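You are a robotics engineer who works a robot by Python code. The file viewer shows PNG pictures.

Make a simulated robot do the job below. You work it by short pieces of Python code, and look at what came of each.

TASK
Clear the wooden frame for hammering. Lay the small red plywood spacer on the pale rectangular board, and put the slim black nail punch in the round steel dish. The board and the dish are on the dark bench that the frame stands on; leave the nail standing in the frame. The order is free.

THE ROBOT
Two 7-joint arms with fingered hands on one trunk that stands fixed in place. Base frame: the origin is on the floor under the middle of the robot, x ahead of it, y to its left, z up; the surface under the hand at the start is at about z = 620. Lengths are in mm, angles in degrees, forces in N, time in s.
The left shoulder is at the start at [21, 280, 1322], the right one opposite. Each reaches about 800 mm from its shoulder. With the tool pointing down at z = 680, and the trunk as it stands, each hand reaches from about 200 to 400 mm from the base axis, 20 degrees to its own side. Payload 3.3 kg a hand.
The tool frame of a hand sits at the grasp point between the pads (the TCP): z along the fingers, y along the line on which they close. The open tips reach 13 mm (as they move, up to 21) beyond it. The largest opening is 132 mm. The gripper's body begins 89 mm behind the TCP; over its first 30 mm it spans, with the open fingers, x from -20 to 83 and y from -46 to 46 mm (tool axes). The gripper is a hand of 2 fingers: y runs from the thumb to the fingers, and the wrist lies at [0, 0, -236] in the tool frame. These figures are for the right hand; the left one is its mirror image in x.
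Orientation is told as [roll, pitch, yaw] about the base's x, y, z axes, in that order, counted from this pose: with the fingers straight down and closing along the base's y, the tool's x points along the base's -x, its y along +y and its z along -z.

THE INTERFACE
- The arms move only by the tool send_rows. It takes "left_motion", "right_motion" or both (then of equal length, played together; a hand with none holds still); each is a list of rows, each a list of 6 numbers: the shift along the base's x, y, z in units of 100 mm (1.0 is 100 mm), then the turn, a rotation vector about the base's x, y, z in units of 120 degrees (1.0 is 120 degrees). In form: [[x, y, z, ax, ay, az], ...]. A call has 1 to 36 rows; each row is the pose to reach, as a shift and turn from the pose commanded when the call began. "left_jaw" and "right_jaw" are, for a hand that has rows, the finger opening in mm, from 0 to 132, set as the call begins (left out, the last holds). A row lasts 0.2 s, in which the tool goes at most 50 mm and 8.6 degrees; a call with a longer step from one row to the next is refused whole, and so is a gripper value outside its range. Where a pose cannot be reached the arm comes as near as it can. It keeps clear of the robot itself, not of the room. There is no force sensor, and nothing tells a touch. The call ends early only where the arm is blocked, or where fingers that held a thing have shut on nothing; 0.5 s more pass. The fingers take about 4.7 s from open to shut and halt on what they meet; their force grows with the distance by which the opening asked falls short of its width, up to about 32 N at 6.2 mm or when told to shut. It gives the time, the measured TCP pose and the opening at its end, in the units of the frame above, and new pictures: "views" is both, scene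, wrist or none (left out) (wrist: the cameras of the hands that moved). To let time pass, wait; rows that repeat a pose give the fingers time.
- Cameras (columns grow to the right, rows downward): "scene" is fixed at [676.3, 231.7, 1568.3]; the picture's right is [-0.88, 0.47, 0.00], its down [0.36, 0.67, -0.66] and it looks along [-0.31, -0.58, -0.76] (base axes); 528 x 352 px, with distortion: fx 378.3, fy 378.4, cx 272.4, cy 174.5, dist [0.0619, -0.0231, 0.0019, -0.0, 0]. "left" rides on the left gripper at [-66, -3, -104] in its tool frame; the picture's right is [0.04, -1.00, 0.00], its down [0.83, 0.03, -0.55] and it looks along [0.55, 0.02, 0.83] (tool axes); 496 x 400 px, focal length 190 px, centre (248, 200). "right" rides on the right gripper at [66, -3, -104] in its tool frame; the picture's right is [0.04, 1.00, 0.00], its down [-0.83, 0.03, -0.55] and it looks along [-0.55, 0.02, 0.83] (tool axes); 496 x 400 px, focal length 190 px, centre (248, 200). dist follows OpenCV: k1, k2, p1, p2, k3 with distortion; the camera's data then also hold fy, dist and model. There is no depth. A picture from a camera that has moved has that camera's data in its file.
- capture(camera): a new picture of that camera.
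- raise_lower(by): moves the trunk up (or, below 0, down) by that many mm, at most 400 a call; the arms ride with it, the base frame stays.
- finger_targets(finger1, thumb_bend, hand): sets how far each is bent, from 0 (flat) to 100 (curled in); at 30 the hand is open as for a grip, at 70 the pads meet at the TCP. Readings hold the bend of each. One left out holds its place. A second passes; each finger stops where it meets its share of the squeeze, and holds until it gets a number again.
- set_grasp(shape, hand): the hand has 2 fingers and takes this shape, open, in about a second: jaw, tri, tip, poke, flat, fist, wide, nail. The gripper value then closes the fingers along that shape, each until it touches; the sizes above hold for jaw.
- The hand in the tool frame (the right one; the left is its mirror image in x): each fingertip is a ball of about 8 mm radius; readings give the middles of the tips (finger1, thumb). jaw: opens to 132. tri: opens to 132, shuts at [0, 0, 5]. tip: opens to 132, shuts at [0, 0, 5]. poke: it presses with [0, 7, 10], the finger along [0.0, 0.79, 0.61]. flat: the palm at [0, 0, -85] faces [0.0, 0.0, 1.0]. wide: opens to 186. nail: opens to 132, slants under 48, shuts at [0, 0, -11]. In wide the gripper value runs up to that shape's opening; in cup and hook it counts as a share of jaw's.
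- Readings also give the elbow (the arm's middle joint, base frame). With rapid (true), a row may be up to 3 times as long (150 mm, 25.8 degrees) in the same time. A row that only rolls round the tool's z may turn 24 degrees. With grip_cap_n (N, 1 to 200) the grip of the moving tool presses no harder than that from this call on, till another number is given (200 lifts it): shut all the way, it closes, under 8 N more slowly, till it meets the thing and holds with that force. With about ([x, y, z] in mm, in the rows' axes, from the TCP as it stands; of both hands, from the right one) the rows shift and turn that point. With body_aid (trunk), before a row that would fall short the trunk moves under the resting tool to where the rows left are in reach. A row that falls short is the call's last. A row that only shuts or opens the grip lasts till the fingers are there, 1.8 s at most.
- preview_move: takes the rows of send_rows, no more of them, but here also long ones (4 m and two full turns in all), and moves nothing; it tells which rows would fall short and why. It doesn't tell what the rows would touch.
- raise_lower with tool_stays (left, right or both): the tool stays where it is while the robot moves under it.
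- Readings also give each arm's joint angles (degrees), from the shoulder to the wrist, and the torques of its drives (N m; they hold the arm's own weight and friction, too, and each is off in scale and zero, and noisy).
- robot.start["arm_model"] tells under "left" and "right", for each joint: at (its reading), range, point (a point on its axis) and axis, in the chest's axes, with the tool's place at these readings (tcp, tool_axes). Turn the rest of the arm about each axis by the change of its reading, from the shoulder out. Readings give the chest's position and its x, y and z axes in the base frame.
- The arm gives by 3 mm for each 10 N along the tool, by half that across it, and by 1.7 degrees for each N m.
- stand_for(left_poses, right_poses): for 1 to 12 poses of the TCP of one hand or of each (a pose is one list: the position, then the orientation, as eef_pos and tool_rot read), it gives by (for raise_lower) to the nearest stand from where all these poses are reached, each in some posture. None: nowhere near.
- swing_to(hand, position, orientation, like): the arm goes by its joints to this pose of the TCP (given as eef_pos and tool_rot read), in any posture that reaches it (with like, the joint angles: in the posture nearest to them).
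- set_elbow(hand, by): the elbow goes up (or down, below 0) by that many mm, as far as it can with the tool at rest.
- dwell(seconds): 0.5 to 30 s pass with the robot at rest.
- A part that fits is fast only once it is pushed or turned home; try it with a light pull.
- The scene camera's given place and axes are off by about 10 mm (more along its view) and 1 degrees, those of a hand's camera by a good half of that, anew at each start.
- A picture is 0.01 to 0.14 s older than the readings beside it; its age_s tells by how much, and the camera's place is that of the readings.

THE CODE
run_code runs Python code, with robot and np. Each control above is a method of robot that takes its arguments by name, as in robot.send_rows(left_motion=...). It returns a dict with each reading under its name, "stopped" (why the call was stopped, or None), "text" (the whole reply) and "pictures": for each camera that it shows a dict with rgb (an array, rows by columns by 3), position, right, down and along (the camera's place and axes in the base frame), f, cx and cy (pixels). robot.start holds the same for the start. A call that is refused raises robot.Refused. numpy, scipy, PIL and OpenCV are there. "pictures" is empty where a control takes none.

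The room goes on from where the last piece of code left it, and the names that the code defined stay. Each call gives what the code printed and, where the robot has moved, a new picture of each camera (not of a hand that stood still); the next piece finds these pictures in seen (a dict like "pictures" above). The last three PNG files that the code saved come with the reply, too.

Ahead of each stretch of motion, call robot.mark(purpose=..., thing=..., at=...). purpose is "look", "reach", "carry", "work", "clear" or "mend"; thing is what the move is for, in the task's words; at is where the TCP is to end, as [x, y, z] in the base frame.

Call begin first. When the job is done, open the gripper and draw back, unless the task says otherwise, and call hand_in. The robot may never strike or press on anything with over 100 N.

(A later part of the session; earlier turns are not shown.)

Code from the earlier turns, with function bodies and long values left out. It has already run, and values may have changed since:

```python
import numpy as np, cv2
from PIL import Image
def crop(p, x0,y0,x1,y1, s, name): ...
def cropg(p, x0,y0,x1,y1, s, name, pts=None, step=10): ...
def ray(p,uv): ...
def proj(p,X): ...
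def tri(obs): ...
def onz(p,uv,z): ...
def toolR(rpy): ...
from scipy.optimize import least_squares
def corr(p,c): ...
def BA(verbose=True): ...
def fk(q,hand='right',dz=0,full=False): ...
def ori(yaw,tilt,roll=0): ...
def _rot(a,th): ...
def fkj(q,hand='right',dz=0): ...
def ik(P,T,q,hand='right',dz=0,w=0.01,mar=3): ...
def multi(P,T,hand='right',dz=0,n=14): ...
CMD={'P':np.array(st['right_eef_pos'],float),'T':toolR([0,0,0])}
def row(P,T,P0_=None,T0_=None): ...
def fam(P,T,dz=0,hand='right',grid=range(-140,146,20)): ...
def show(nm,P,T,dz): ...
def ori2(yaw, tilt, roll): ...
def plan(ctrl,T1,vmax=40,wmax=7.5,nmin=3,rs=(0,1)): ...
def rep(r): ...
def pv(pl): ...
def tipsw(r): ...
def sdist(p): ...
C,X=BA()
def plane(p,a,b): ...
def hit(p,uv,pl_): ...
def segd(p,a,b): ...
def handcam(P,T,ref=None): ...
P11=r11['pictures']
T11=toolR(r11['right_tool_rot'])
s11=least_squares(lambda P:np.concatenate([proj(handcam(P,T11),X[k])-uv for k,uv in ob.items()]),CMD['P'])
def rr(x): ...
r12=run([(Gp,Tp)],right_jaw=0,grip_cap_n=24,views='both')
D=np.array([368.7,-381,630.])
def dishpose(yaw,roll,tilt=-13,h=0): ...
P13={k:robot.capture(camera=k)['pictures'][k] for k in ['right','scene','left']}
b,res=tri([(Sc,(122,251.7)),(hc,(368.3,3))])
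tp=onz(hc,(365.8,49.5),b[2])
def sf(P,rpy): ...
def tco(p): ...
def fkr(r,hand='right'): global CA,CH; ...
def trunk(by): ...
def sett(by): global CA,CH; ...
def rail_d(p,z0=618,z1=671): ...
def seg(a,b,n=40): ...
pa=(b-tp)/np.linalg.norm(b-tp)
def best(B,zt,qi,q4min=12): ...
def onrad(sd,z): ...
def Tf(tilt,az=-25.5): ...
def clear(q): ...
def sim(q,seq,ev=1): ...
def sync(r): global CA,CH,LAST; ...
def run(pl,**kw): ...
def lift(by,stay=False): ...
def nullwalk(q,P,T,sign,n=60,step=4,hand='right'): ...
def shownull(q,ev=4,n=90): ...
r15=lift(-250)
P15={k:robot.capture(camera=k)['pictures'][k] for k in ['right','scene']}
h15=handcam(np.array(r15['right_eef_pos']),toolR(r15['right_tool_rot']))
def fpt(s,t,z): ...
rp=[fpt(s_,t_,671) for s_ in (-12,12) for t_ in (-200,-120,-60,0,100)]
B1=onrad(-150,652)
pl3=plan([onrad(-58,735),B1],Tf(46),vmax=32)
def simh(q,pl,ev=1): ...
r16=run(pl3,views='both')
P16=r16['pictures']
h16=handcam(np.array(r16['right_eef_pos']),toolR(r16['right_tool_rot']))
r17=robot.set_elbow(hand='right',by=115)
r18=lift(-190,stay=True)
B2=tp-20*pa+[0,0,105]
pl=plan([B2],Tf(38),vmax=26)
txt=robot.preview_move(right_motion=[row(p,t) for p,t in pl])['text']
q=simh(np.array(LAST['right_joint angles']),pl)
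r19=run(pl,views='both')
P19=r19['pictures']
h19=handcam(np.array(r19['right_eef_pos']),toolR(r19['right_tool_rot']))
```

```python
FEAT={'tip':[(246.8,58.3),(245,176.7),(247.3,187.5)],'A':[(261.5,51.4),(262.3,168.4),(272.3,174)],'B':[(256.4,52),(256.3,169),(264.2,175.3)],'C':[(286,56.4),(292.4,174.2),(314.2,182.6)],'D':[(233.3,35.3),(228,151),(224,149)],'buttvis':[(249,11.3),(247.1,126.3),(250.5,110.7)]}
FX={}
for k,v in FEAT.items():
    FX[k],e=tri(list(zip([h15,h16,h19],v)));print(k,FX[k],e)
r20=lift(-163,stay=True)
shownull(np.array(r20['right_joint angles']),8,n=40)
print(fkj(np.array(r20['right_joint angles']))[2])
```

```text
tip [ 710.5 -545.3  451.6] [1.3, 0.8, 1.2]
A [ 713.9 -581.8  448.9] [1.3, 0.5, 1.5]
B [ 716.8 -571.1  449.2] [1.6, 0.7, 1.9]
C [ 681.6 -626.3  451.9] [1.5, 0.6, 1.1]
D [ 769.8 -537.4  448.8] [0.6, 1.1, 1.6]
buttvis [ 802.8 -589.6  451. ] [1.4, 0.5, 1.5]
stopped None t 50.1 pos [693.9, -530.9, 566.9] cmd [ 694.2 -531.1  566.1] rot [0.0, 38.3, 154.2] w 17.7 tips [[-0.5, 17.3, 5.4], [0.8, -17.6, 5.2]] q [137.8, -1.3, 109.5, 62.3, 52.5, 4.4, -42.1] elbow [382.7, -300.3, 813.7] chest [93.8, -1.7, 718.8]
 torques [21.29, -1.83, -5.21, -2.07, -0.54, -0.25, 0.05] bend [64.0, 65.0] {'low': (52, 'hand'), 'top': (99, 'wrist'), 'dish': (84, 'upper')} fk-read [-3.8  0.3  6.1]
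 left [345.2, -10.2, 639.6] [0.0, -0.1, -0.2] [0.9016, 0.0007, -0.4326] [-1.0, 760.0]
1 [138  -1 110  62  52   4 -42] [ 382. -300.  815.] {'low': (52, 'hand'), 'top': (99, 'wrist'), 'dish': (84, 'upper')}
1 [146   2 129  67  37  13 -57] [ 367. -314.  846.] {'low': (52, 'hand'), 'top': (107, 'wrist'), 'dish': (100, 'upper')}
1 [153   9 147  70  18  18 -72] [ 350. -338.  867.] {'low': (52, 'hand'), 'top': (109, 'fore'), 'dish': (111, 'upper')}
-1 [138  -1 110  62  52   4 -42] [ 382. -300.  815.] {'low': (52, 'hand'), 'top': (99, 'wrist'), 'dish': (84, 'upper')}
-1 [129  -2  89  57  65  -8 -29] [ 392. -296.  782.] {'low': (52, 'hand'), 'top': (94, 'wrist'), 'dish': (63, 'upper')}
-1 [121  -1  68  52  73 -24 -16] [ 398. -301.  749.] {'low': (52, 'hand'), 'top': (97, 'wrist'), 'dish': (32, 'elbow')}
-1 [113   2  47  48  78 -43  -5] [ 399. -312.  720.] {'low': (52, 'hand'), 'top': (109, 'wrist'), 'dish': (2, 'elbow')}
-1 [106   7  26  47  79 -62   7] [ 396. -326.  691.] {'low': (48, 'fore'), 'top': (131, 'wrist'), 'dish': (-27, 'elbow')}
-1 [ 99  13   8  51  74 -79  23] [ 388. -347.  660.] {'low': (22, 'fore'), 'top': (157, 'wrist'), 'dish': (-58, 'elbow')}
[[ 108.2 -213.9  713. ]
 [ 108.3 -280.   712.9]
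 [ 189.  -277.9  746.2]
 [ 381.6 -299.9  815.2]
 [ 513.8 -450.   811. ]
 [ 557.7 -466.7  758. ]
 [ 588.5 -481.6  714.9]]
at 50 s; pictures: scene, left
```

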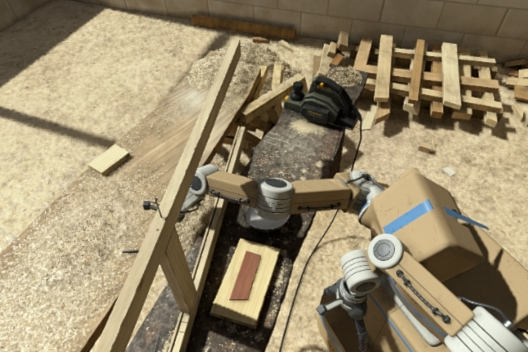

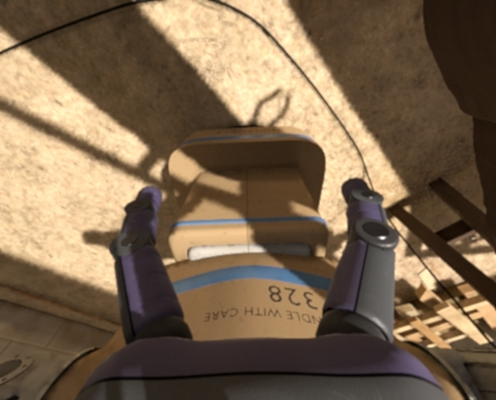

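```python
tp=FX['tip'].copy();pa=FX['buttvis']-tp;pa[2]=0;pa/=np.linalg.norm(pa);pn=np.array([-pa[1],pa[0],0]);print(np.degrees(np.arctan2(pa[1],pa[0])))
FKO=np.array([-3,2,6.])
for d in [-10,0,5,10,15,25]:
    for q4 in [12,28,35]:
        q,cl,ti,er=best(tp+d*pa+[0,0,2]+FKO,5,[115,20,100,25,50,0,-20],q4min=q4);print(d,q,round(cl-4,1),round(ti,1),round(er,2),clear(q))
```

```text
-25.654068399107288
-10 [120.5  14.1 104.5  25.6  59.1   7.7 -19.8] 55.0 29.2 0.0 {'low': (26, 'fore'), 'top': (187, 'wrist'), 'dish': (12, 'elbow')}
-10 [121.1  13.4 106.6  28.   57.9   8.7 -22.3] 55.0 29.3 0.0 {'low': (26, 'fore'), 'top': (187, 'wrist'), 'dish': (14, 'elbow')}
-10 [123.2  11.5 113.1  35.   53.7  11.5 -30. ] 54.3 29.7 0.0 {'low': (25, 'fore'), 'top': (189, 'elbow'), 'dish': (22, 'elbow')}
0 [119.4  14.8 103.8  23.5  57.    6.6 -18.4] 50.0 31.2 0.0 {'low': (21, 'fore'), 'top': (192, 'wrist'), 'dish': (7, 'elbow')}
0 [120.7  13.5 108.4  28.   54.8   8.9 -23.6] 49.9 31.3 0.0 {'low': (21, 'fore'), 'top': (193, 'wrist'), 'dish': (11, 'elbow')}
0 [122.9  11.8 115.3  35.   50.3  11.5 -31.7] 49.1 31.8 0.0 {'low': (20, 'fore'), 'top': (191, 'elbow'), 'dish': (20, 'elbow')}
5 [119.   15.  103.8  22.8  55.7   6.3 -18.1] 47.3 32.3 0.0 {'low': (18, 'fore'), 'top': (195, 'wrist'), 'dish': (5, 'elbow')}
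5 [120.4  13.6 109.3  28.   53.2   8.9 -24.2] 47.1 32.4 0.0 {'low': (18, 'fore'), 'top': (196, 'wrist'), 'dish': (10, 'elbow')}
5 [122.8  11.9 116.6  35.   48.4  11.6 -32.6] 46.2 32.8 0.0 {'low': (17, 'fore'), 'top': (192, 'elbow'), 'dish': (18, 'elbow')}
10 [118.6  15.2 104.   22.2  54.4   6.1 -17.9] 44.4 33.3 0.0 {'low': (15, 'fore'), 'top': (198, 'wrist'), 'dish': (3, 'elbow')}
10 [120.2  13.7 110.3  28.   51.5   9.  -25. ] 44.3 33.4 0.0 {'low': (15, 'fore'), 'top': (199, 'elbow'), 'dish': (8, 'elbow')}
10 [122.7  12.1 117.9  35.   46.6  11.6 -33.7] 43.3 33.9 0.0 {'low': (14, 'fore'), 'top': (193, 'elbow'), 'dish': (17, 'elbow')}
15 [118.1  15.4 104.2  21.7  53.    5.8 -17.7] 41.5 34.4 0.0 {'low': (12, 'fore'), 'top': (201, 'wrist'), 'dish': (1, 'elbow')}
15 [120.   13.7 111.4  28.   49.8   9.  -25.7] 41.3 34.5 0.0 {'low': (12, 'fore'), 'top': (200, 'elbow'), 'dish': (7, 'elbow')}
15 [122.6  12.2 119.4  35.   44.6  11.7 -34.9] 40.2 35.0 0.0 {'low': (11, 'fore'), 'top': (194, 'elbow'), 'dish': (16, 'elbow')}
25 [117.4  15.6 105.5  21.3  49.8   5.8 -18.5] 35.1 36.6 0.0 {'low': (6, 'fore'), 'top': (208, 'elbow'), 'dish': (-3, 'elbow')}
25 [119.5  13.9 113.8  28.   46.1   9.2 -27.6] 34.8 36.8 0.0 {'low': (6, 'fore'), 'top': (203, 'elbow'), 'dish': (3, 'elbow')}
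25 [122.3  12.7 122.7  35.   40.4  11.8 -37.6] 33.6 37.2 0.0 {'low': (5, 'fore'), 'top': (196, 'elbow'), 'dish': (13, 'elbow')}
at 50 s; pictures: none, as the robot has not moved
```

```python
az=np.degrees(np.arctan2(pa[1],pa[0]))
Tg=Tf(32.5,az-3)
B3=tp-3*pa+[0,0,32]-5*Tg[:,2]
pl=plan([B3],Tg,vmax=20)
txt=robot.preview_move(right_motion=[row(p,t) for p,t in pl+[(tp+6*pa-5*Tg[:,2],Tg)]])['text'];print(txt)
q=simh(np.array(LAST['right_joint angles']),[(p+FKO,t) for p,t in pl])
q2=simh(q,[(tp+6*pa+[0,0,2]-5*Tg[:,2]+FKO,Tg)])
assert txt.startswith('every') and min(v[0] for v in clear(q).values())>20
r21=run(pl,views='both');P21=r21['pictures']
def HC(r): return handcam(np.array(r['right_eef_pos']),toolR(r['right_tool_rot']))
h21=HC(r21)
cropg(P21['right'],180,50,380,230,7,'a.png',[proj(h21,p) for p in FX.values()])
cropg(P21['scene'],110,140,370,290,5,'b.png')
```

```text
every row is in reach
right fingertips at the last pose, as now bent (base frame): [[709.0, -564.0, 451.0], [725.0, -534.0, 451.0]]
[ 693. -530.  563.] [137   0 110  60  52   6 -41] 0.0 {'low': (51, 'hand'), 'top': (106, 'wrist'), 'dish': (80, 'upper')}
[ 695. -533.  549.] [135   1 111  57  52   7 -40] 0.0 {'low': (46, 'wrist'), 'top': (118, 'wrist'), 'dish': (74, 'upper')}
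[ 697. -535.  533.] [133   3 113  54  51   9 -38] 0.0 {'low': (41, 'wrist'), 'top': (132, 'wrist'), 'dish': (66, 'upper')}
[ 699. -537.  517.] [131   5 114  50  50  10 -37] 0.0 {'low': (38, 'wrist'), 'top': (147, 'wrist'), 'dish': (58, 'upper')}
[ 701. -539.  503.] [130   7 116  46  49  13 -35] 0.0 {'low': (35, 'wrist'), 'top': (160, 'wrist'), 'dish': (51, 'upper')}
[ 702. -541.  494.] [128   8 117  43  48  14 -34] 0.0 {'low': (34, 'wrist'), 'top': (168, 'wrist'), 'dish': (46, 'upper')}
[ 711. -545.  464.] [124  12 121  35  45  16 -33] 0.0 {'low': (16, 'fore'), 'top': (190, 'elbow'), 'dish': (20, 'elbow')}
stopped None t 52.5 pos [708.3, -543.2, 486.9] cmd [ 705.4 -542.7  487.8] rot [-0.1, 32.5, 151.3] w 17.7 tips [[-0.5, 17.3, 5.4], [0.8, -17.6, 5.2]] q [127.6, 8.8, 116.4, 41.3, 48.9, 13.6, -33.0] elbow [387.5, -348.8, 761.2] chest [93.9, -1.9, 718.7]
 torques [23.44, -2.17, -4.13, -1.78, -0.45, -0.28, 0.01] bend [64.0, 65.0] {'low': (34, 'wrist'), 'top': (170, 'wrist'), 'dish': (42, 'elbow')} fk-read [-3.5  1.5  5.7]
at 52 s; pictures: scene, right, a.png, b.png
```

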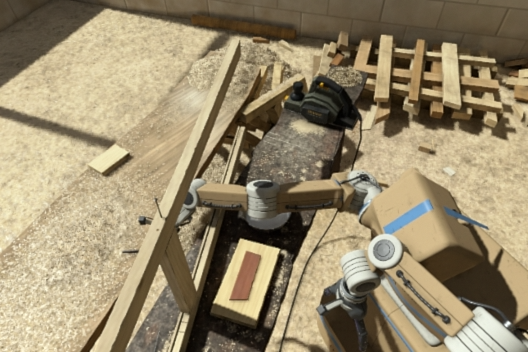

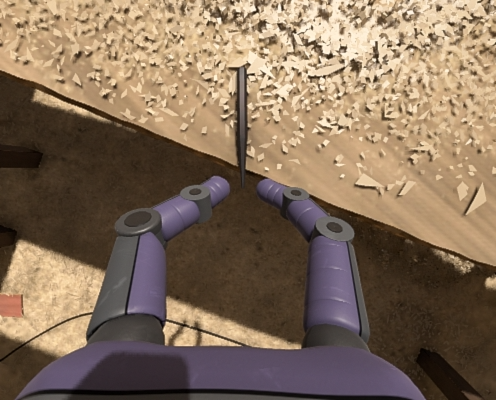

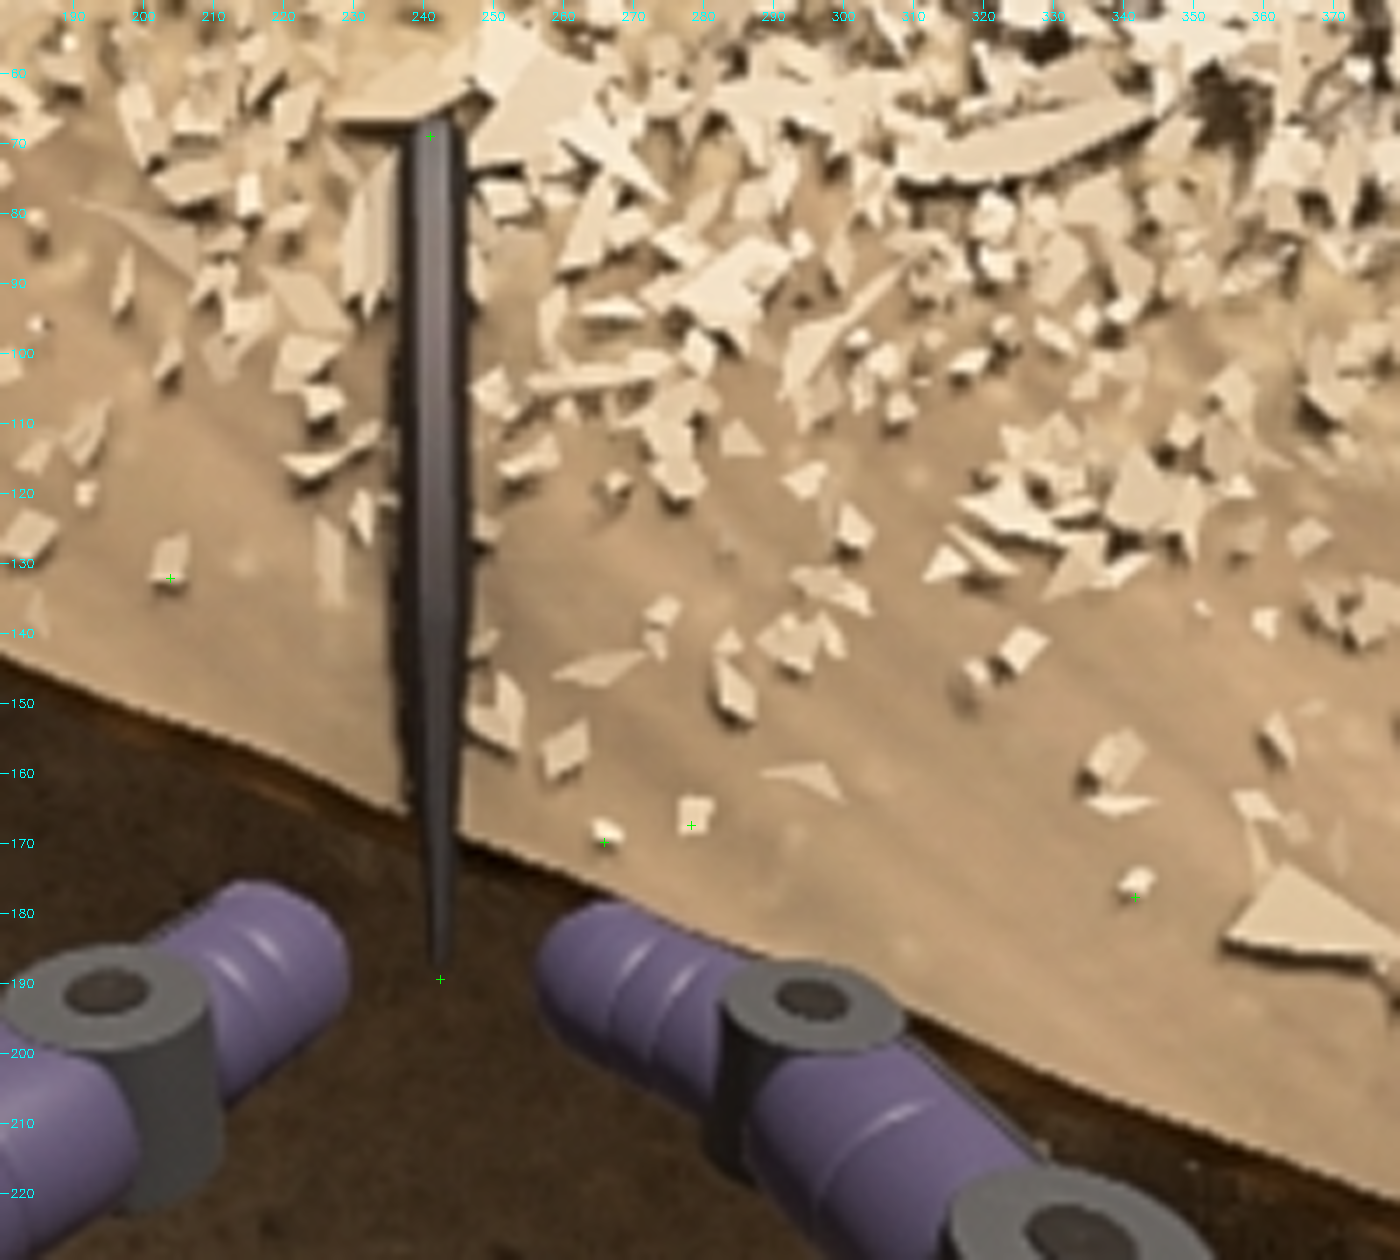

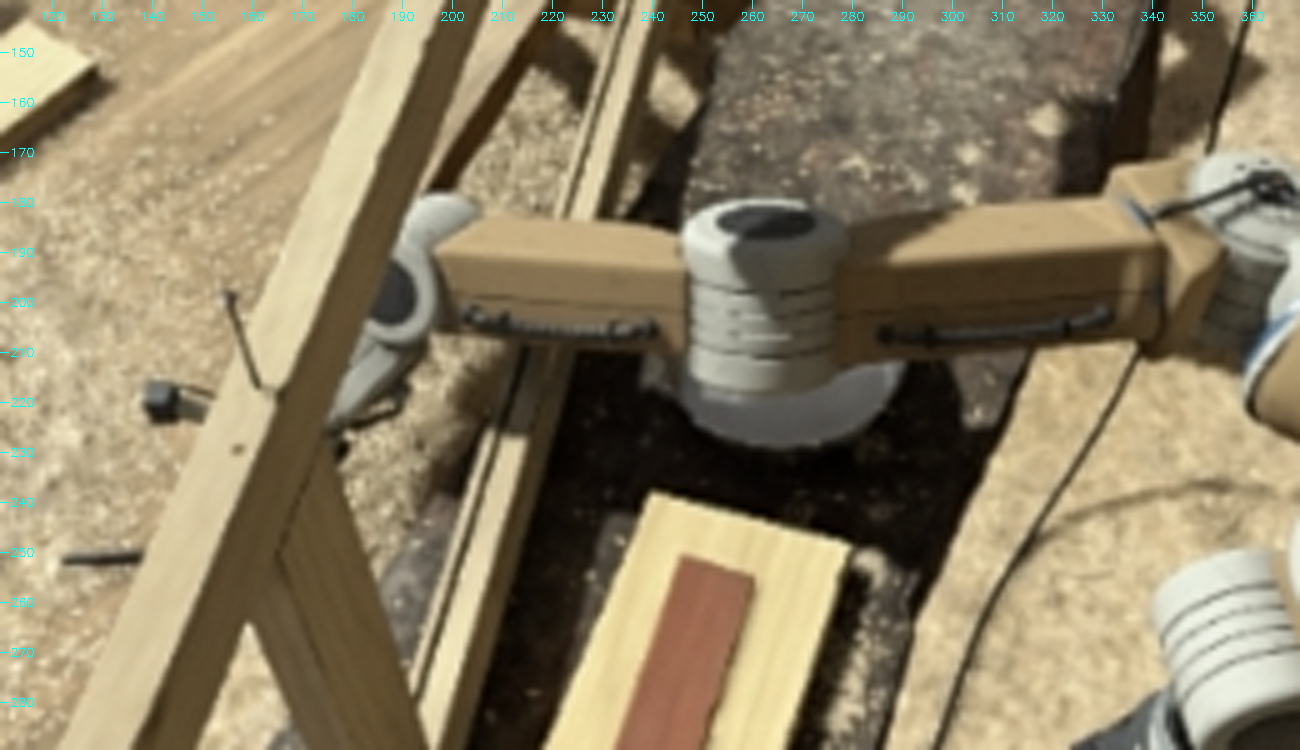

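```python
def gray(p): return cv2.cvtColor(np.array(p['rgb']).astype(np.uint8),cv2.COLOR_RGB2GRAY)
def projv(p,Xs):
    d=Xs-p['position'];z=d@p['along'];return np.c_[p['cx']+p['f']*(d@p['right'])/z,p['cy']+p['f']*(d@p['down'])/z]
def Hplane(a,b_,z):
    src=np.array([[150,40],[400,40],[400,220],[150,150]],float)
    return cv2.getPerspectiveTransform(src.astype(np.float32),np.array([proj(b_,onz(a,uv,z)) for uv in src],np.float32))
def nrm(g):
    g=g.astype(np.float32);m=cv2.GaussianBlur(g,(0,0),8);return np.clip(128*g/(m+5),0,255).astype(np.uint8)
g21=gray(P21['right'])
mask=np.zeros_like(g21);cv2.fillPoly(mask,[np.array([[60,15],[460,15],[480,215],[385,200],[300,168],[258,172],[258,50],[226,50],[226,145],[60,85]])],255)
f0=cv2.goodFeaturesToTrack(g21,250,0.03,9,mask=mask).reshape(-1,2)
def track(pic,cam,z=449,ref=None,fpts=None):
    fpts=f0 if fpts is None else fpts
    H=Hplane(h21,cam,z);w=cv2.warpPerspective(gray(pic),H,(496,400),flags=cv2.INTER_CUBIC|cv2.WARP_INVERSE_MAP)
    sc=(cam['position'][2]-z)/(h21['position'][2]-z)
    a=nrm(cv2.GaussianBlur(g21,(0,0),max(0.4,0.6*np.sqrt(max(sc*sc-1,0)))));w=nrm(w)
    p1,stt,err=cv2.calcOpticalFlowPyrLK(a,w,fpts.astype(np.float32),None,winSize=(19,19),maxLevel=2)
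    p0,_,_=cv2.calcOpticalFlowPyrLK(w,a,p1,None,winSize=(19,19),maxLevel=2)
    uv=cv2.perspectiveTransform(p1[None].astype(float),H)[0]
    ok=(stt.ravel()==1)&(np.linalg.norm(p0-fpts,axis=1)<0.5)&(uv.min(1)>6)&(uv[:,0]<490)&(err.ravel()<12)
    return uv,ok
VIEWS=[(P15['right'],h15),(P16['right'],h16),(P19['right'],h19),(P13['right'],handcam(np.array(r12['right_eef_pos']),T11))]
TR=[track(p,c) for p,c in VIEWS];print([o.sum() for u,o in TR])
good=np.sum([o for u,o in TR],0)>=2
cams=[c for p,c in VIEWS]+[h21];TR.append((f0,np.ones(len(f0),bool)))
idx=np.where(good)[0][:170]
def sfm(cams,TR,idx):
    n=len(cams)
    def mk(x): return [corr(c,np.r_[x[6*i:6*i+3],x[6*i+3:6*i+6]+x[6*n:6*n+3]]) for i,c in enumerate(cams)]
    def pts_(cs):
        A=np.zeros((len(idx),3,3));B=np.zeros((len(idx),3))
        for c,(uv,ok) in zip(cs,TR):
            d=((uv[idx,0]-248)/c['f'])[:,None]*c['right']+((uv[idx,1]-200)/c['f'])[:,None]*c['down']+c['along'];d/=np.linalg.norm(d,axis=1)[:,None]
            M=(np.eye(3)-d[:,:,None]*d[:,None,:])*(ok[idx]/(c['position'][2]-449)**2)[:,None,None];A+=M;B+=M@c['position']
        return np.linalg.solve(A,B[...,None])[...,0]
    def res(x):
        cs=mk(x);Xs=pts_(cs);r=np.concatenate([((projv(c,Xs)-uv[idx])[ok[idx]]).ravel()/0.35 for c,(uv,ok) in zip(cs,TR)])
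        r=np.sign(r)*np.sqrt(2*np.log1p(r*r/2))
        return np.r_[r,(x[:6*n].reshape(n,6)/[1.2,1.2,1.2,.12,.12,.12]).ravel(),x[6*n:]/0.5]
    s=least_squares(res,np.zeros(6*n+3),max_nfev=40);cs=mk(s.x);return cs,pts_(cs),s
cs,XS,ss=sfm(cams,TR,idx)
print(np.round(ss.x,2).tolist(),np.sqrt(np.mean(ss.fun**2)))
c15,c16,c19,c13,c21=cs
F21=dict(tip=(242.3,187.2),A=(278.9,166.1),B=(266.2,168.3),C=(341.8,175.6),D=(203.7,130),buttvis=(241.5,66.3))
for k,v in FEAT.items():
    FX[k],e=tri(list(zip([c15,c16,c19,c21,c21],v+[F21[k]]*2)));print(k,FX[k],e)
print(np.percentile(XS[:,2],[5,15,30,50,80]))
near=XS[np.argsort(np.linalg.norm(XS[:,:2]-FX['tip'][:2],axis=1))[:14]];print(near)
def pinch(c): return c['position']+134.7*((242.7-248)/189.7*c['right']+(188.5-200)/189.7*c['down']+c['along'])
print('pinch',pinch(c21),'by reading',np.mean(tipsw(r21),0),'cam',c21['position'])
```

```text
[np.int64(99), np.int64(194), np.int64(233), np.int64(28)]
[0.21, 0.63, -0.11, -0.05, -0.01, 0.01, 0.27, -0.29, 0.34, -0.1, 0.01, -0.04, -1.06, -0.5, -0.59, 0.05, -0.04, -0.03, 0.46, -0.24, -0.12, 0.05, -0.01, 0.06, 0.09, 0.36, 0.41, 0.08, 0.05, 0.01, 0.47, 0.12, 0.17] 0.26609639145779146
tip [ 712.7 -547.1  453. ] [0.2, 0.6, 0.8, 0.2, 0.2]
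A [ 715.4 -583.3  451.6] [0.1, 0.1, 0.3, 0.2, 0.2]
B [ 718.4 -572.7  451.6] [0.4, 0.3, 0.3, 0.1, 0.1]
C [ 683.8 -628.3  452.3] [0.2, 0.6, 0.2, 0.2, 0.2]
D [ 770.9 -539.2  452.3] [0.2, 0.6, 0.3, 0.3, 0.3]
buttvis [ 803.1 -591.   455.4] [0.4, 0.0, 0.2, 0.3, 0.3]
[449.6 450.2 450.8 451.4 452.5]
[[ 728.  -569.6  450.9]
 [ 726.  -592.8  450.9]
 [ 739.8 -589.9  451.2]
 [ 726.  -604.3  451.3]
 [ 771.8 -536.9  450.2]
 [ 772.5 -557.6  451.5]
 [ 755.5 -591.8  452.3]
 [ 749.2 -599.3  451.7]
 [ 728.4 -613.3  451.1]
 [ 779.9 -563.2  452.3]
 [ 736.8 -613.4  451.4]
 [ 767.7 -592.3  452.1]
 [ 782.7 -533.3  451.3]
 [ 758.6 -604.8  452.4]]
pinch [ 710.4 -546.6  479.3] by reading [ 711.  -544.5  482.5] cam [ 703.5 -545.   614.1]
at 52 s; pictures: none, as the robot has not moved
```

```python
ZS=449.7;ZA=453.6
tp=onz(c21,(242.3,187.2),ZA);bv=onz(c21,(241.5,70),ZA);pa=(bv-tp)/np.linalg.norm(bv-tp);pn=np.array([-pa[1],pa[0],0])
TP0=tp.copy();PA0=pa.copy();PN0=pn.copy()
def loc(p): d=np.array(p)-TP0;return np.array([d@PA0,d@PN0,d[2]])
def glob(l): return TP0+l[0]*PA0+l[1]*PN0+[0,0,l[2]]
print(tp,np.degrees(np.arctan2(pa[1],pa[0])))
gf=g21.astype(float)
edge=[]
for u in list(range(190,236,5))+list(range(249,268,3))+[288,292]:
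    v0=int(round(168+(u-243)*0.39));col=gf[v0-6:v0+6,u];th=(col[:3].mean()+col.min())/2;k=np.argmax(col<th)
    v=v0-6+k-1+(col[k-1]-th)/(col[k-1]-col[k]);edge.append(loc(onz(c21,(u,v),ZS)))
edge=np.array(edge);print(edge[:,:2].round(1).tolist())
print('pinch now',loc(pinch(c21)))
# width profile from the close view on the rail
g11=gray(P11['right']).astype(float);hc=handcam(s11.x,T11)
cropg(np.clip((P11['right']['rgb']/255.)**0.6*255,0,255),220,35,270,150,11,'a.png')
for v in [44,60,80,100,120,130,140]: print(v,round(np.linalg.norm(onz(hc,(244,v),1010.3)-X['ptip']),1),round((onz(hc,(244,v),1010.3)-hc['position'])@hc['along']/189.7,3))
```

```text
[ 712.8 -547.1  453.6] -26.1026701597186
[[34.8, 44.8], [32.9, 40.5], [31.5, 36.3], [30.0, 32.0], [28.4, 27.7], [27.1, 23.4], [25.5, 19.1], [23.2, 14.8], [21.1, 10.5], [19.5, 6.2], [14.9, -5.8], [13.9, -8.4], [12.6, -11.0], [11.8, -13.6], [11.0, -16.2], [9.8, -18.8], [9.0, -21.4], [1.4, -39.7], [-1.6, -43.1]]
pinch now [-2.4 -0.6 25.7]
44 1.0 0.544
60 7.5 0.558
80 17.1 0.575
100 27.3 0.594
120 38.3 0.613
130 44.0 0.624
140 50.0 0.634
at 52 s; pictures: a.png
```

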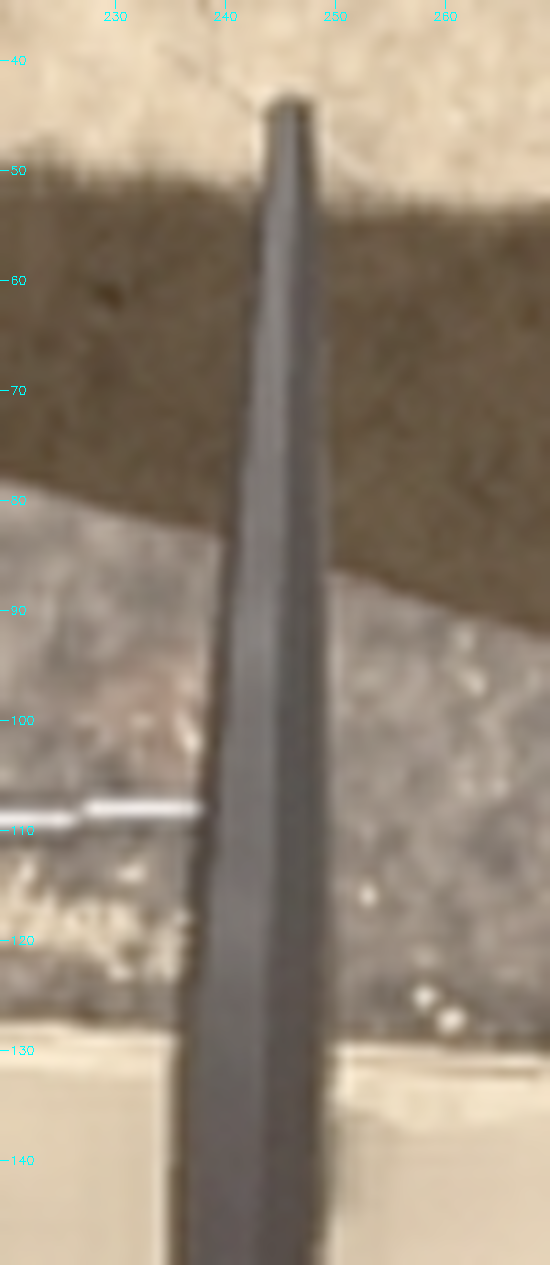

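```python
okXS=np.abs(XS[:,2]-451.5)<5
FP=f0[idx][okXS];FXS=XS[okXS]
def localize(r,pic=None):
    pic=r['pictures']['right'] if pic is None else pic
    c=corr(HC(r),np.r_[0,0,0,ss.x[-3:]])
    for it in range(2):
        uv,ok=track(pic,c,z=451,fpts=FP)
        s=least_squares(lambda x:np.r_[(projv(corr(c,x),FXS[ok])-uv[ok]).ravel()/0.4,x/[3,3,3,.12,.12,.12]],np.zeros(6),loss='soft_l1')
        c=corr(c,s.x)
    print(' tracked',ok.sum(),'rms',round(0.4*np.sqrt(np.median(s.fun**2)),2),'pinch loc',loc(pinch(c)),'reading loc',loc(np.mean(tipsw(r),0)))
    return c
def view(r,c,name='a.png',pts=()):
    g=np.clip((r['pictures']['right']['rgb']/255.)**0.7*255,0,255)
    cropg(g,175,20,315,250,6,name,[proj(c,p) for p in pts])
def dl(v): return v[0]*PA0+v[1]*PN0+np.array([0,0,v[2]])
mv=np.array([5.8,0,3.0])-loc(pinch(c21))
pl=plan([CMD['P']+dl([2,0.6,-15]),CMD['P']+dl(mv)],Tg,vmax=8)
q=simh(np.array(LAST['right_joint angles']),[(p+FKO+[2,0,-1],t) for p,t in pl[-1:]])
r22=run(pl,right_jaw=11,views='both');c22=localize(r22)
view(r22,c22,pts=[TP0,glob([44,0,0])])
cropg(r22['pictures']['scene'],110,140,370,290,5,'b.png')
```

```text
[ 712. -544.  470.] [124  12 120  34  46  17 -32] 0.0 {'low': (21, 'fore'), 'top': (189, 'elbow'), 'dish': (22, 'elbow')}
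stopped None t 53.5 pos [714.9, -547.4, 465.2] cmd [ 713.1 -545.7  465.1] rot [-0.1, 32.5, 151.3] w 11.4 tips [[0.2, 13.0, 4.8], [-0.2, -13.7, 4.3]] q [123.8, 12.2, 119.3, 33.9, 46.6, 16.0, -31.4] elbow [384.1, -366.3, 740.1] chest [93.9, -1.9, 718.7]
 torques [23.62, -1.99, -3.59, -1.9, -0.52, -0.24, 0.01] bend [67.0, 67.0] {'low': (21, 'fore'), 'top': (189, 'elbow'), 'dish': (22, 'elbow')} fk-read [-3.4  1.9  4.8]
 tracked 94 rms 0.08 pinch loc [ 5.5 -0.3  3.8] reading loc [4.4 0.9 7.8]
at 54 s; pictures: scene, right, a.png, b.png
```

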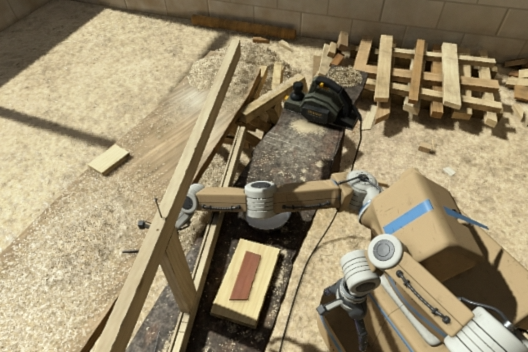

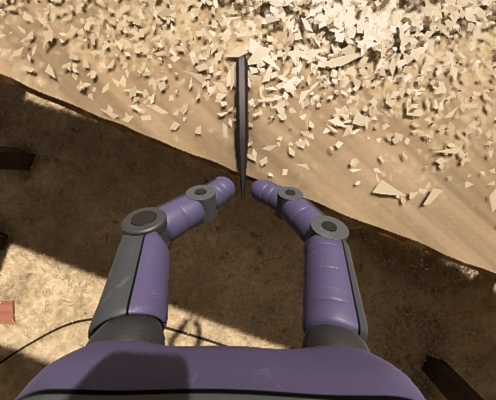

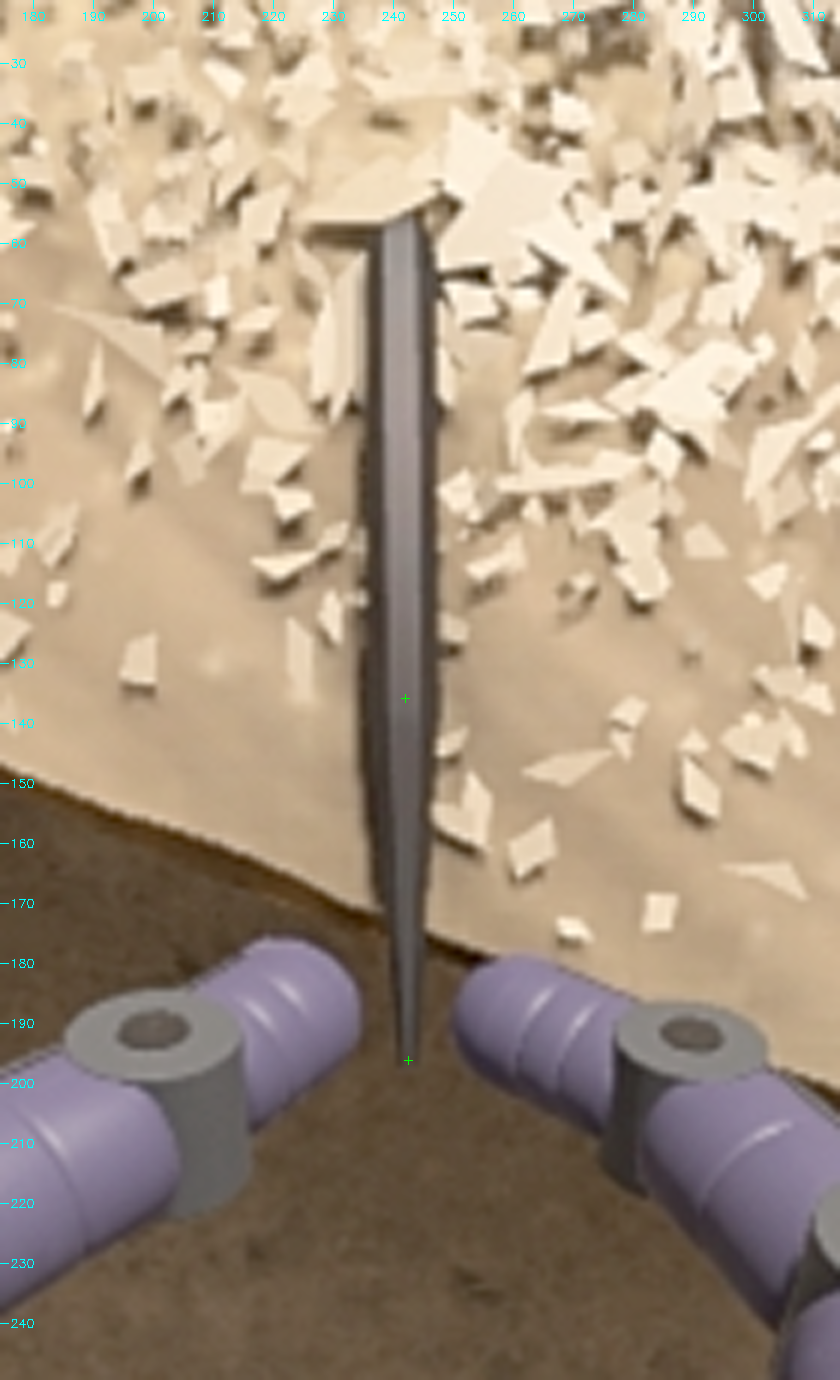

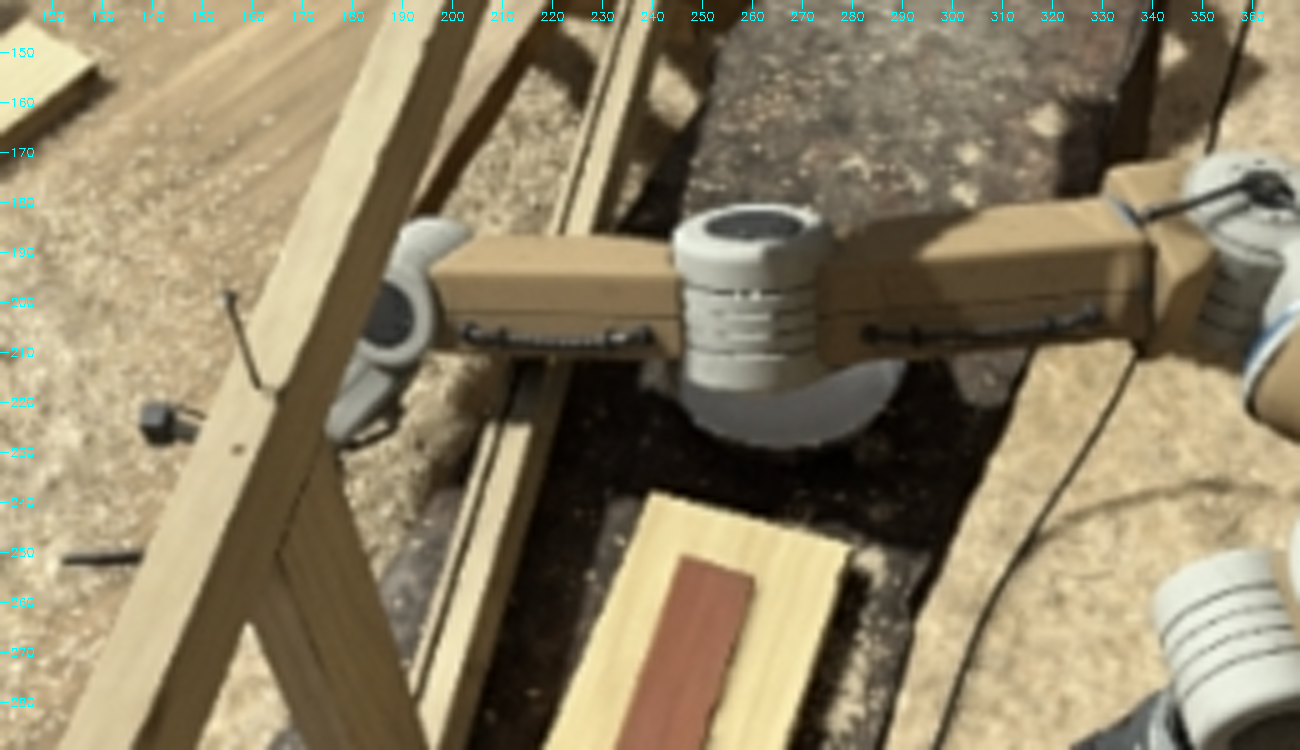

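```python
r23=run([(CMD['P']+dl([0.8,0.2,-3.0]),Tg)],views='wrist');c23=localize(r23)
view(r23,c23,pts=[TP0,glob([44,0,0])])
def fingshift(ra,rb):
    a=gray(ra['pictures']['right']).astype(np.float32);b_=gray(rb['pictures']['right']).astype(np.float32);o=[]
    for (x0,y0,x1,y1) in [(186,183,232,215),(255,186,305,215)]:
        W=np.eye(2,3,dtype=np.float32);W[:,2]=[x0,y0]
        _,W=cv2.findTransformECC(a[y0:y1,x0:x1],b_,W,cv2.MOTION_TRANSLATION,(3,50,1e-5),None,1);o.append(np.round(W[:,2]-[x0,y0],2).tolist())
    return o
print(fingshift(r22,r23))
```

```text
stopped None t 54.0 pos [715.8, -547.0, 461.4] cmd [ 713.9 -545.9  462.1] rot [-0.1, 32.5, 151.4] w 11.5 tips [[0.2, 13.0, 4.8], [-0.2, -13.7, 4.3]] q [123.3, 12.7, 119.8, 32.8, 46.3, 16.4, -31.2] elbow [388.5, -366.5, 735.7] chest [93.8, -1.8, 718.8]
 torques [22.4, -1.15, -2.91, -2.02, -0.58, -0.21, 0.05] bend [67.0, 67.0] {'low': (19, 'fore'), 'top': (191, 'elbow'), 'dish': (19, 'elbow')} fk-read [-3.3  1.4  6.2]
 tracked 92 rms 0.08 pinch loc [ 6.4 -0.3  1. ] reading loc [5.  1.7 4. ]
[[-0.05, -0.01], [0.23, 0.05]]
at 54 s; pictures: scene, a.png
```

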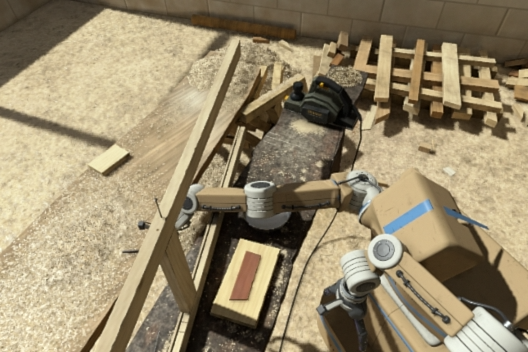

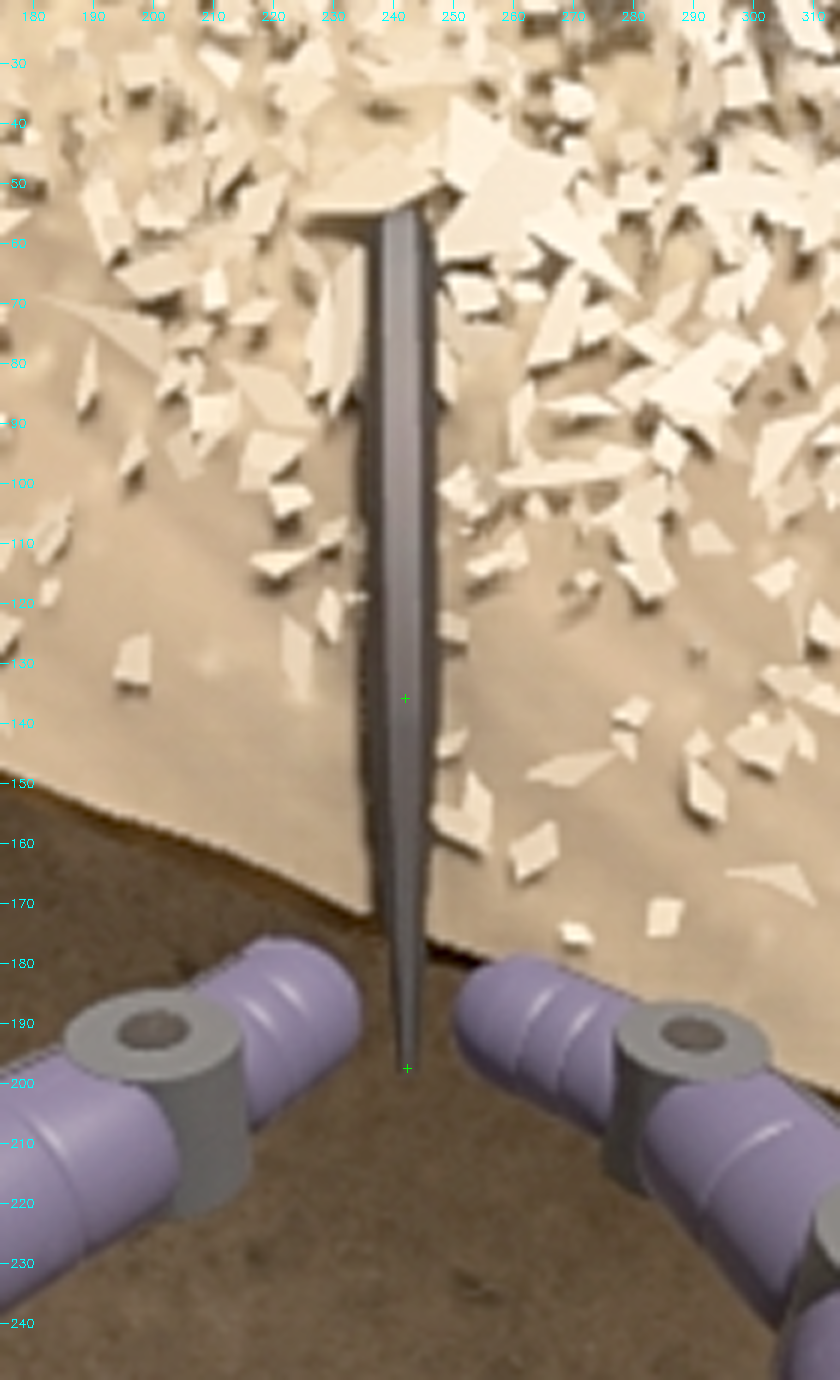

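```python
r24=run([(CMD['P'],Tg)],right_jaw=1,grip_cap_n=3,views='wrist');c24=localize(r24)
view(r24,c24,pts=[TP0,glob([44,0,0])])
```

```text
stopped None t 55.7 pos [715.8, -547.2, 461.1] cmd [ 713.9 -545.9  462.1] rot [-0.1, 32.5, 151.3] w 0.0 tips [[-0.1, 7.1, 5.1], [-0.5, -7.3, 4.6]] q [123.2, 12.7, 119.8, 32.9, 46.2, 16.2, -31.2] elbow [388.5, -366.5, 735.7] chest [93.9, -1.9, 718.7]
 torques [23.72, -1.78, -3.43, -1.91, -0.38, -0.19, -0.01] bend [70.0, 70.0] {'low': (18, 'fore'), 'top': (191, 'elbow'), 'dish': (18, 'elbow')} fk-read [-3.3  1.1  5.4]
 tracked 92 rms 0.08 pinch loc [ 6.6 -0.4  0.7] reading loc [5.  1.2 3.2]
at 56 s; pictures: scene, right, a.png
```

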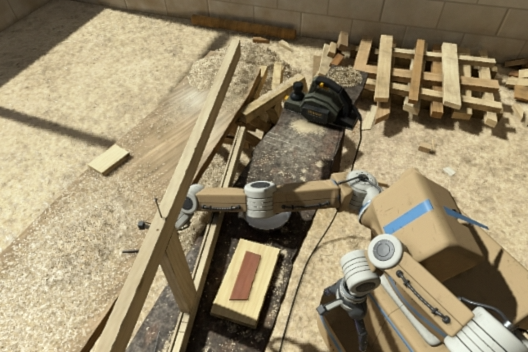

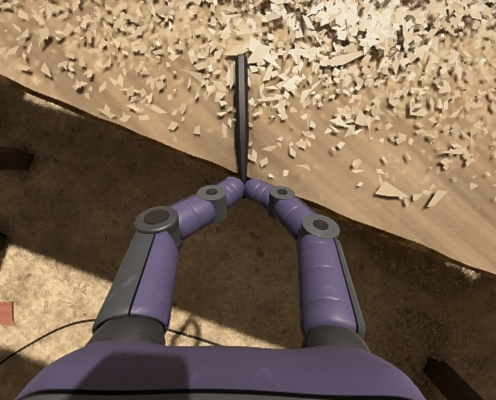

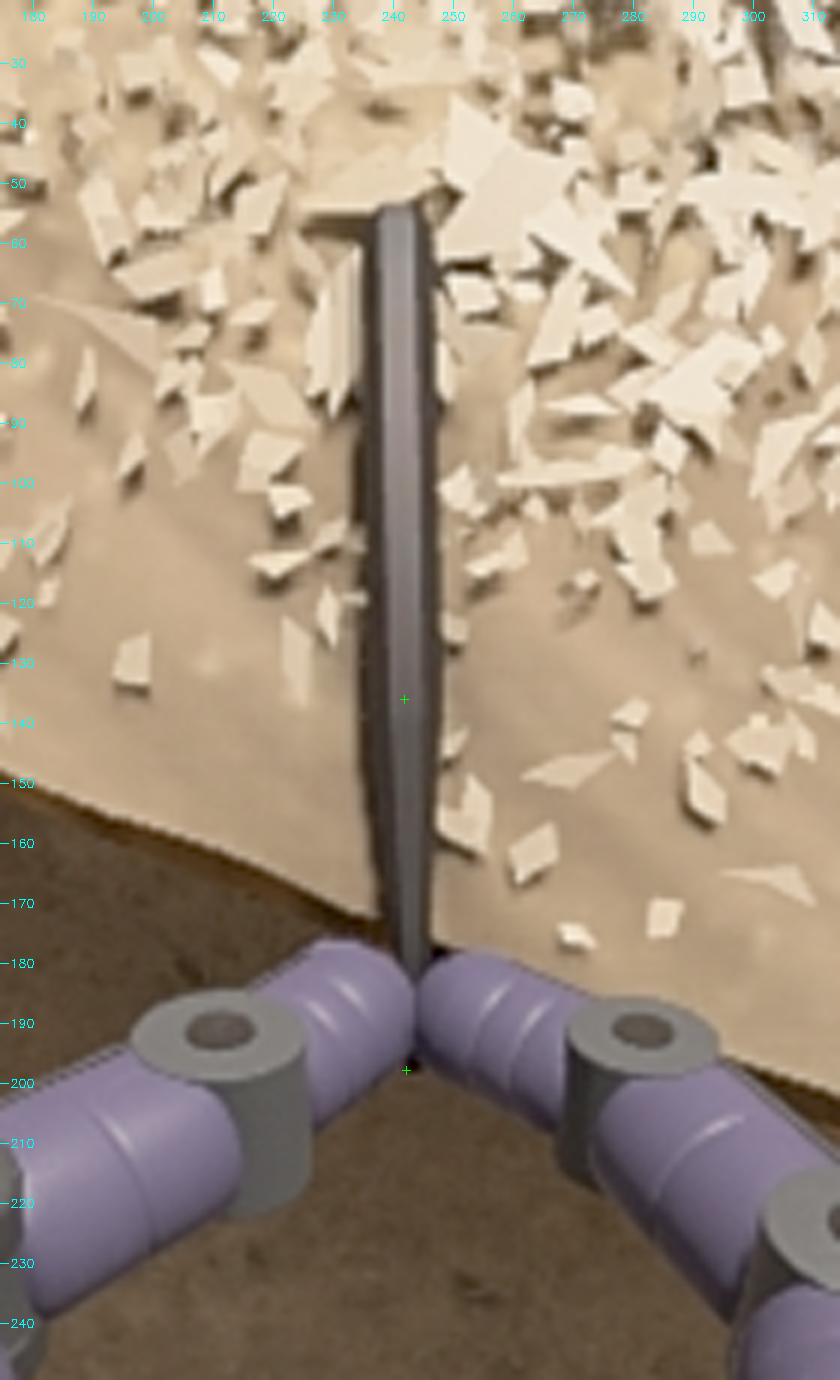

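```python
p24=seen['right']
P_=CMD['P'].copy()
r25=run([(P_+dl([-k,0,0]),Tg) for k in (2.5,6.5,10)],views='wrist');c25=localize(r25)
def pair(pa_,pb_,name='a.png',box=(205,35,285,235),s=6):
    ims=[cv2.resize(np.clip((p['rgb'][box[1]:box[3],box[0]:box[2]]/255.)**0.7*255,0,255).astype(np.uint8),None,fx=s,fy=s,interpolation=cv2.INTER_CUBIC) for p in (pa_,pb_)]
    im=np.hstack(ims).copy()
    for y in range((box[1]//10+1)*10,box[3],10): cv2.putText(im,'-'+str(y),(0,int((y-box[1]+.5)*s)+4),0,0.4,(0,255,255),1)
    Image.fromarray(im).save(name)
pair(p24,r25['pictures']['right'])
```

```text
stopped None t 56.8 pos [705.4, -542.0, 462.2] cmd [ 704.9 -541.5  462.1] rot [-0.2, 32.5, 151.4] w 0.0 tips [[-0.1, 7.1, 5.1], [-0.5, -7.3, 4.6]] q [124.7, 7.8, 116.0, 43.0, 47.3, 10.2, -32.7] elbow [392.0, -344.0, 747.4] chest [93.9, -1.8, 718.7]
 torques [23.47, -1.9, -4.35, -1.53, -0.37, -0.17, -0.01] bend [70.0, 70.0] {'low': (18, 'wrist'), 'top': (188, 'elbow'), 'dish': (28, 'elbow')} fk-read [-2.8  1.7  5. ]
 tracked 80 rms 0.09 pinch loc [-4.7  0.1  1.2] reading loc [-6.6  1.3  4.3]
at 57 s; pictures: scene, right, a.png
```

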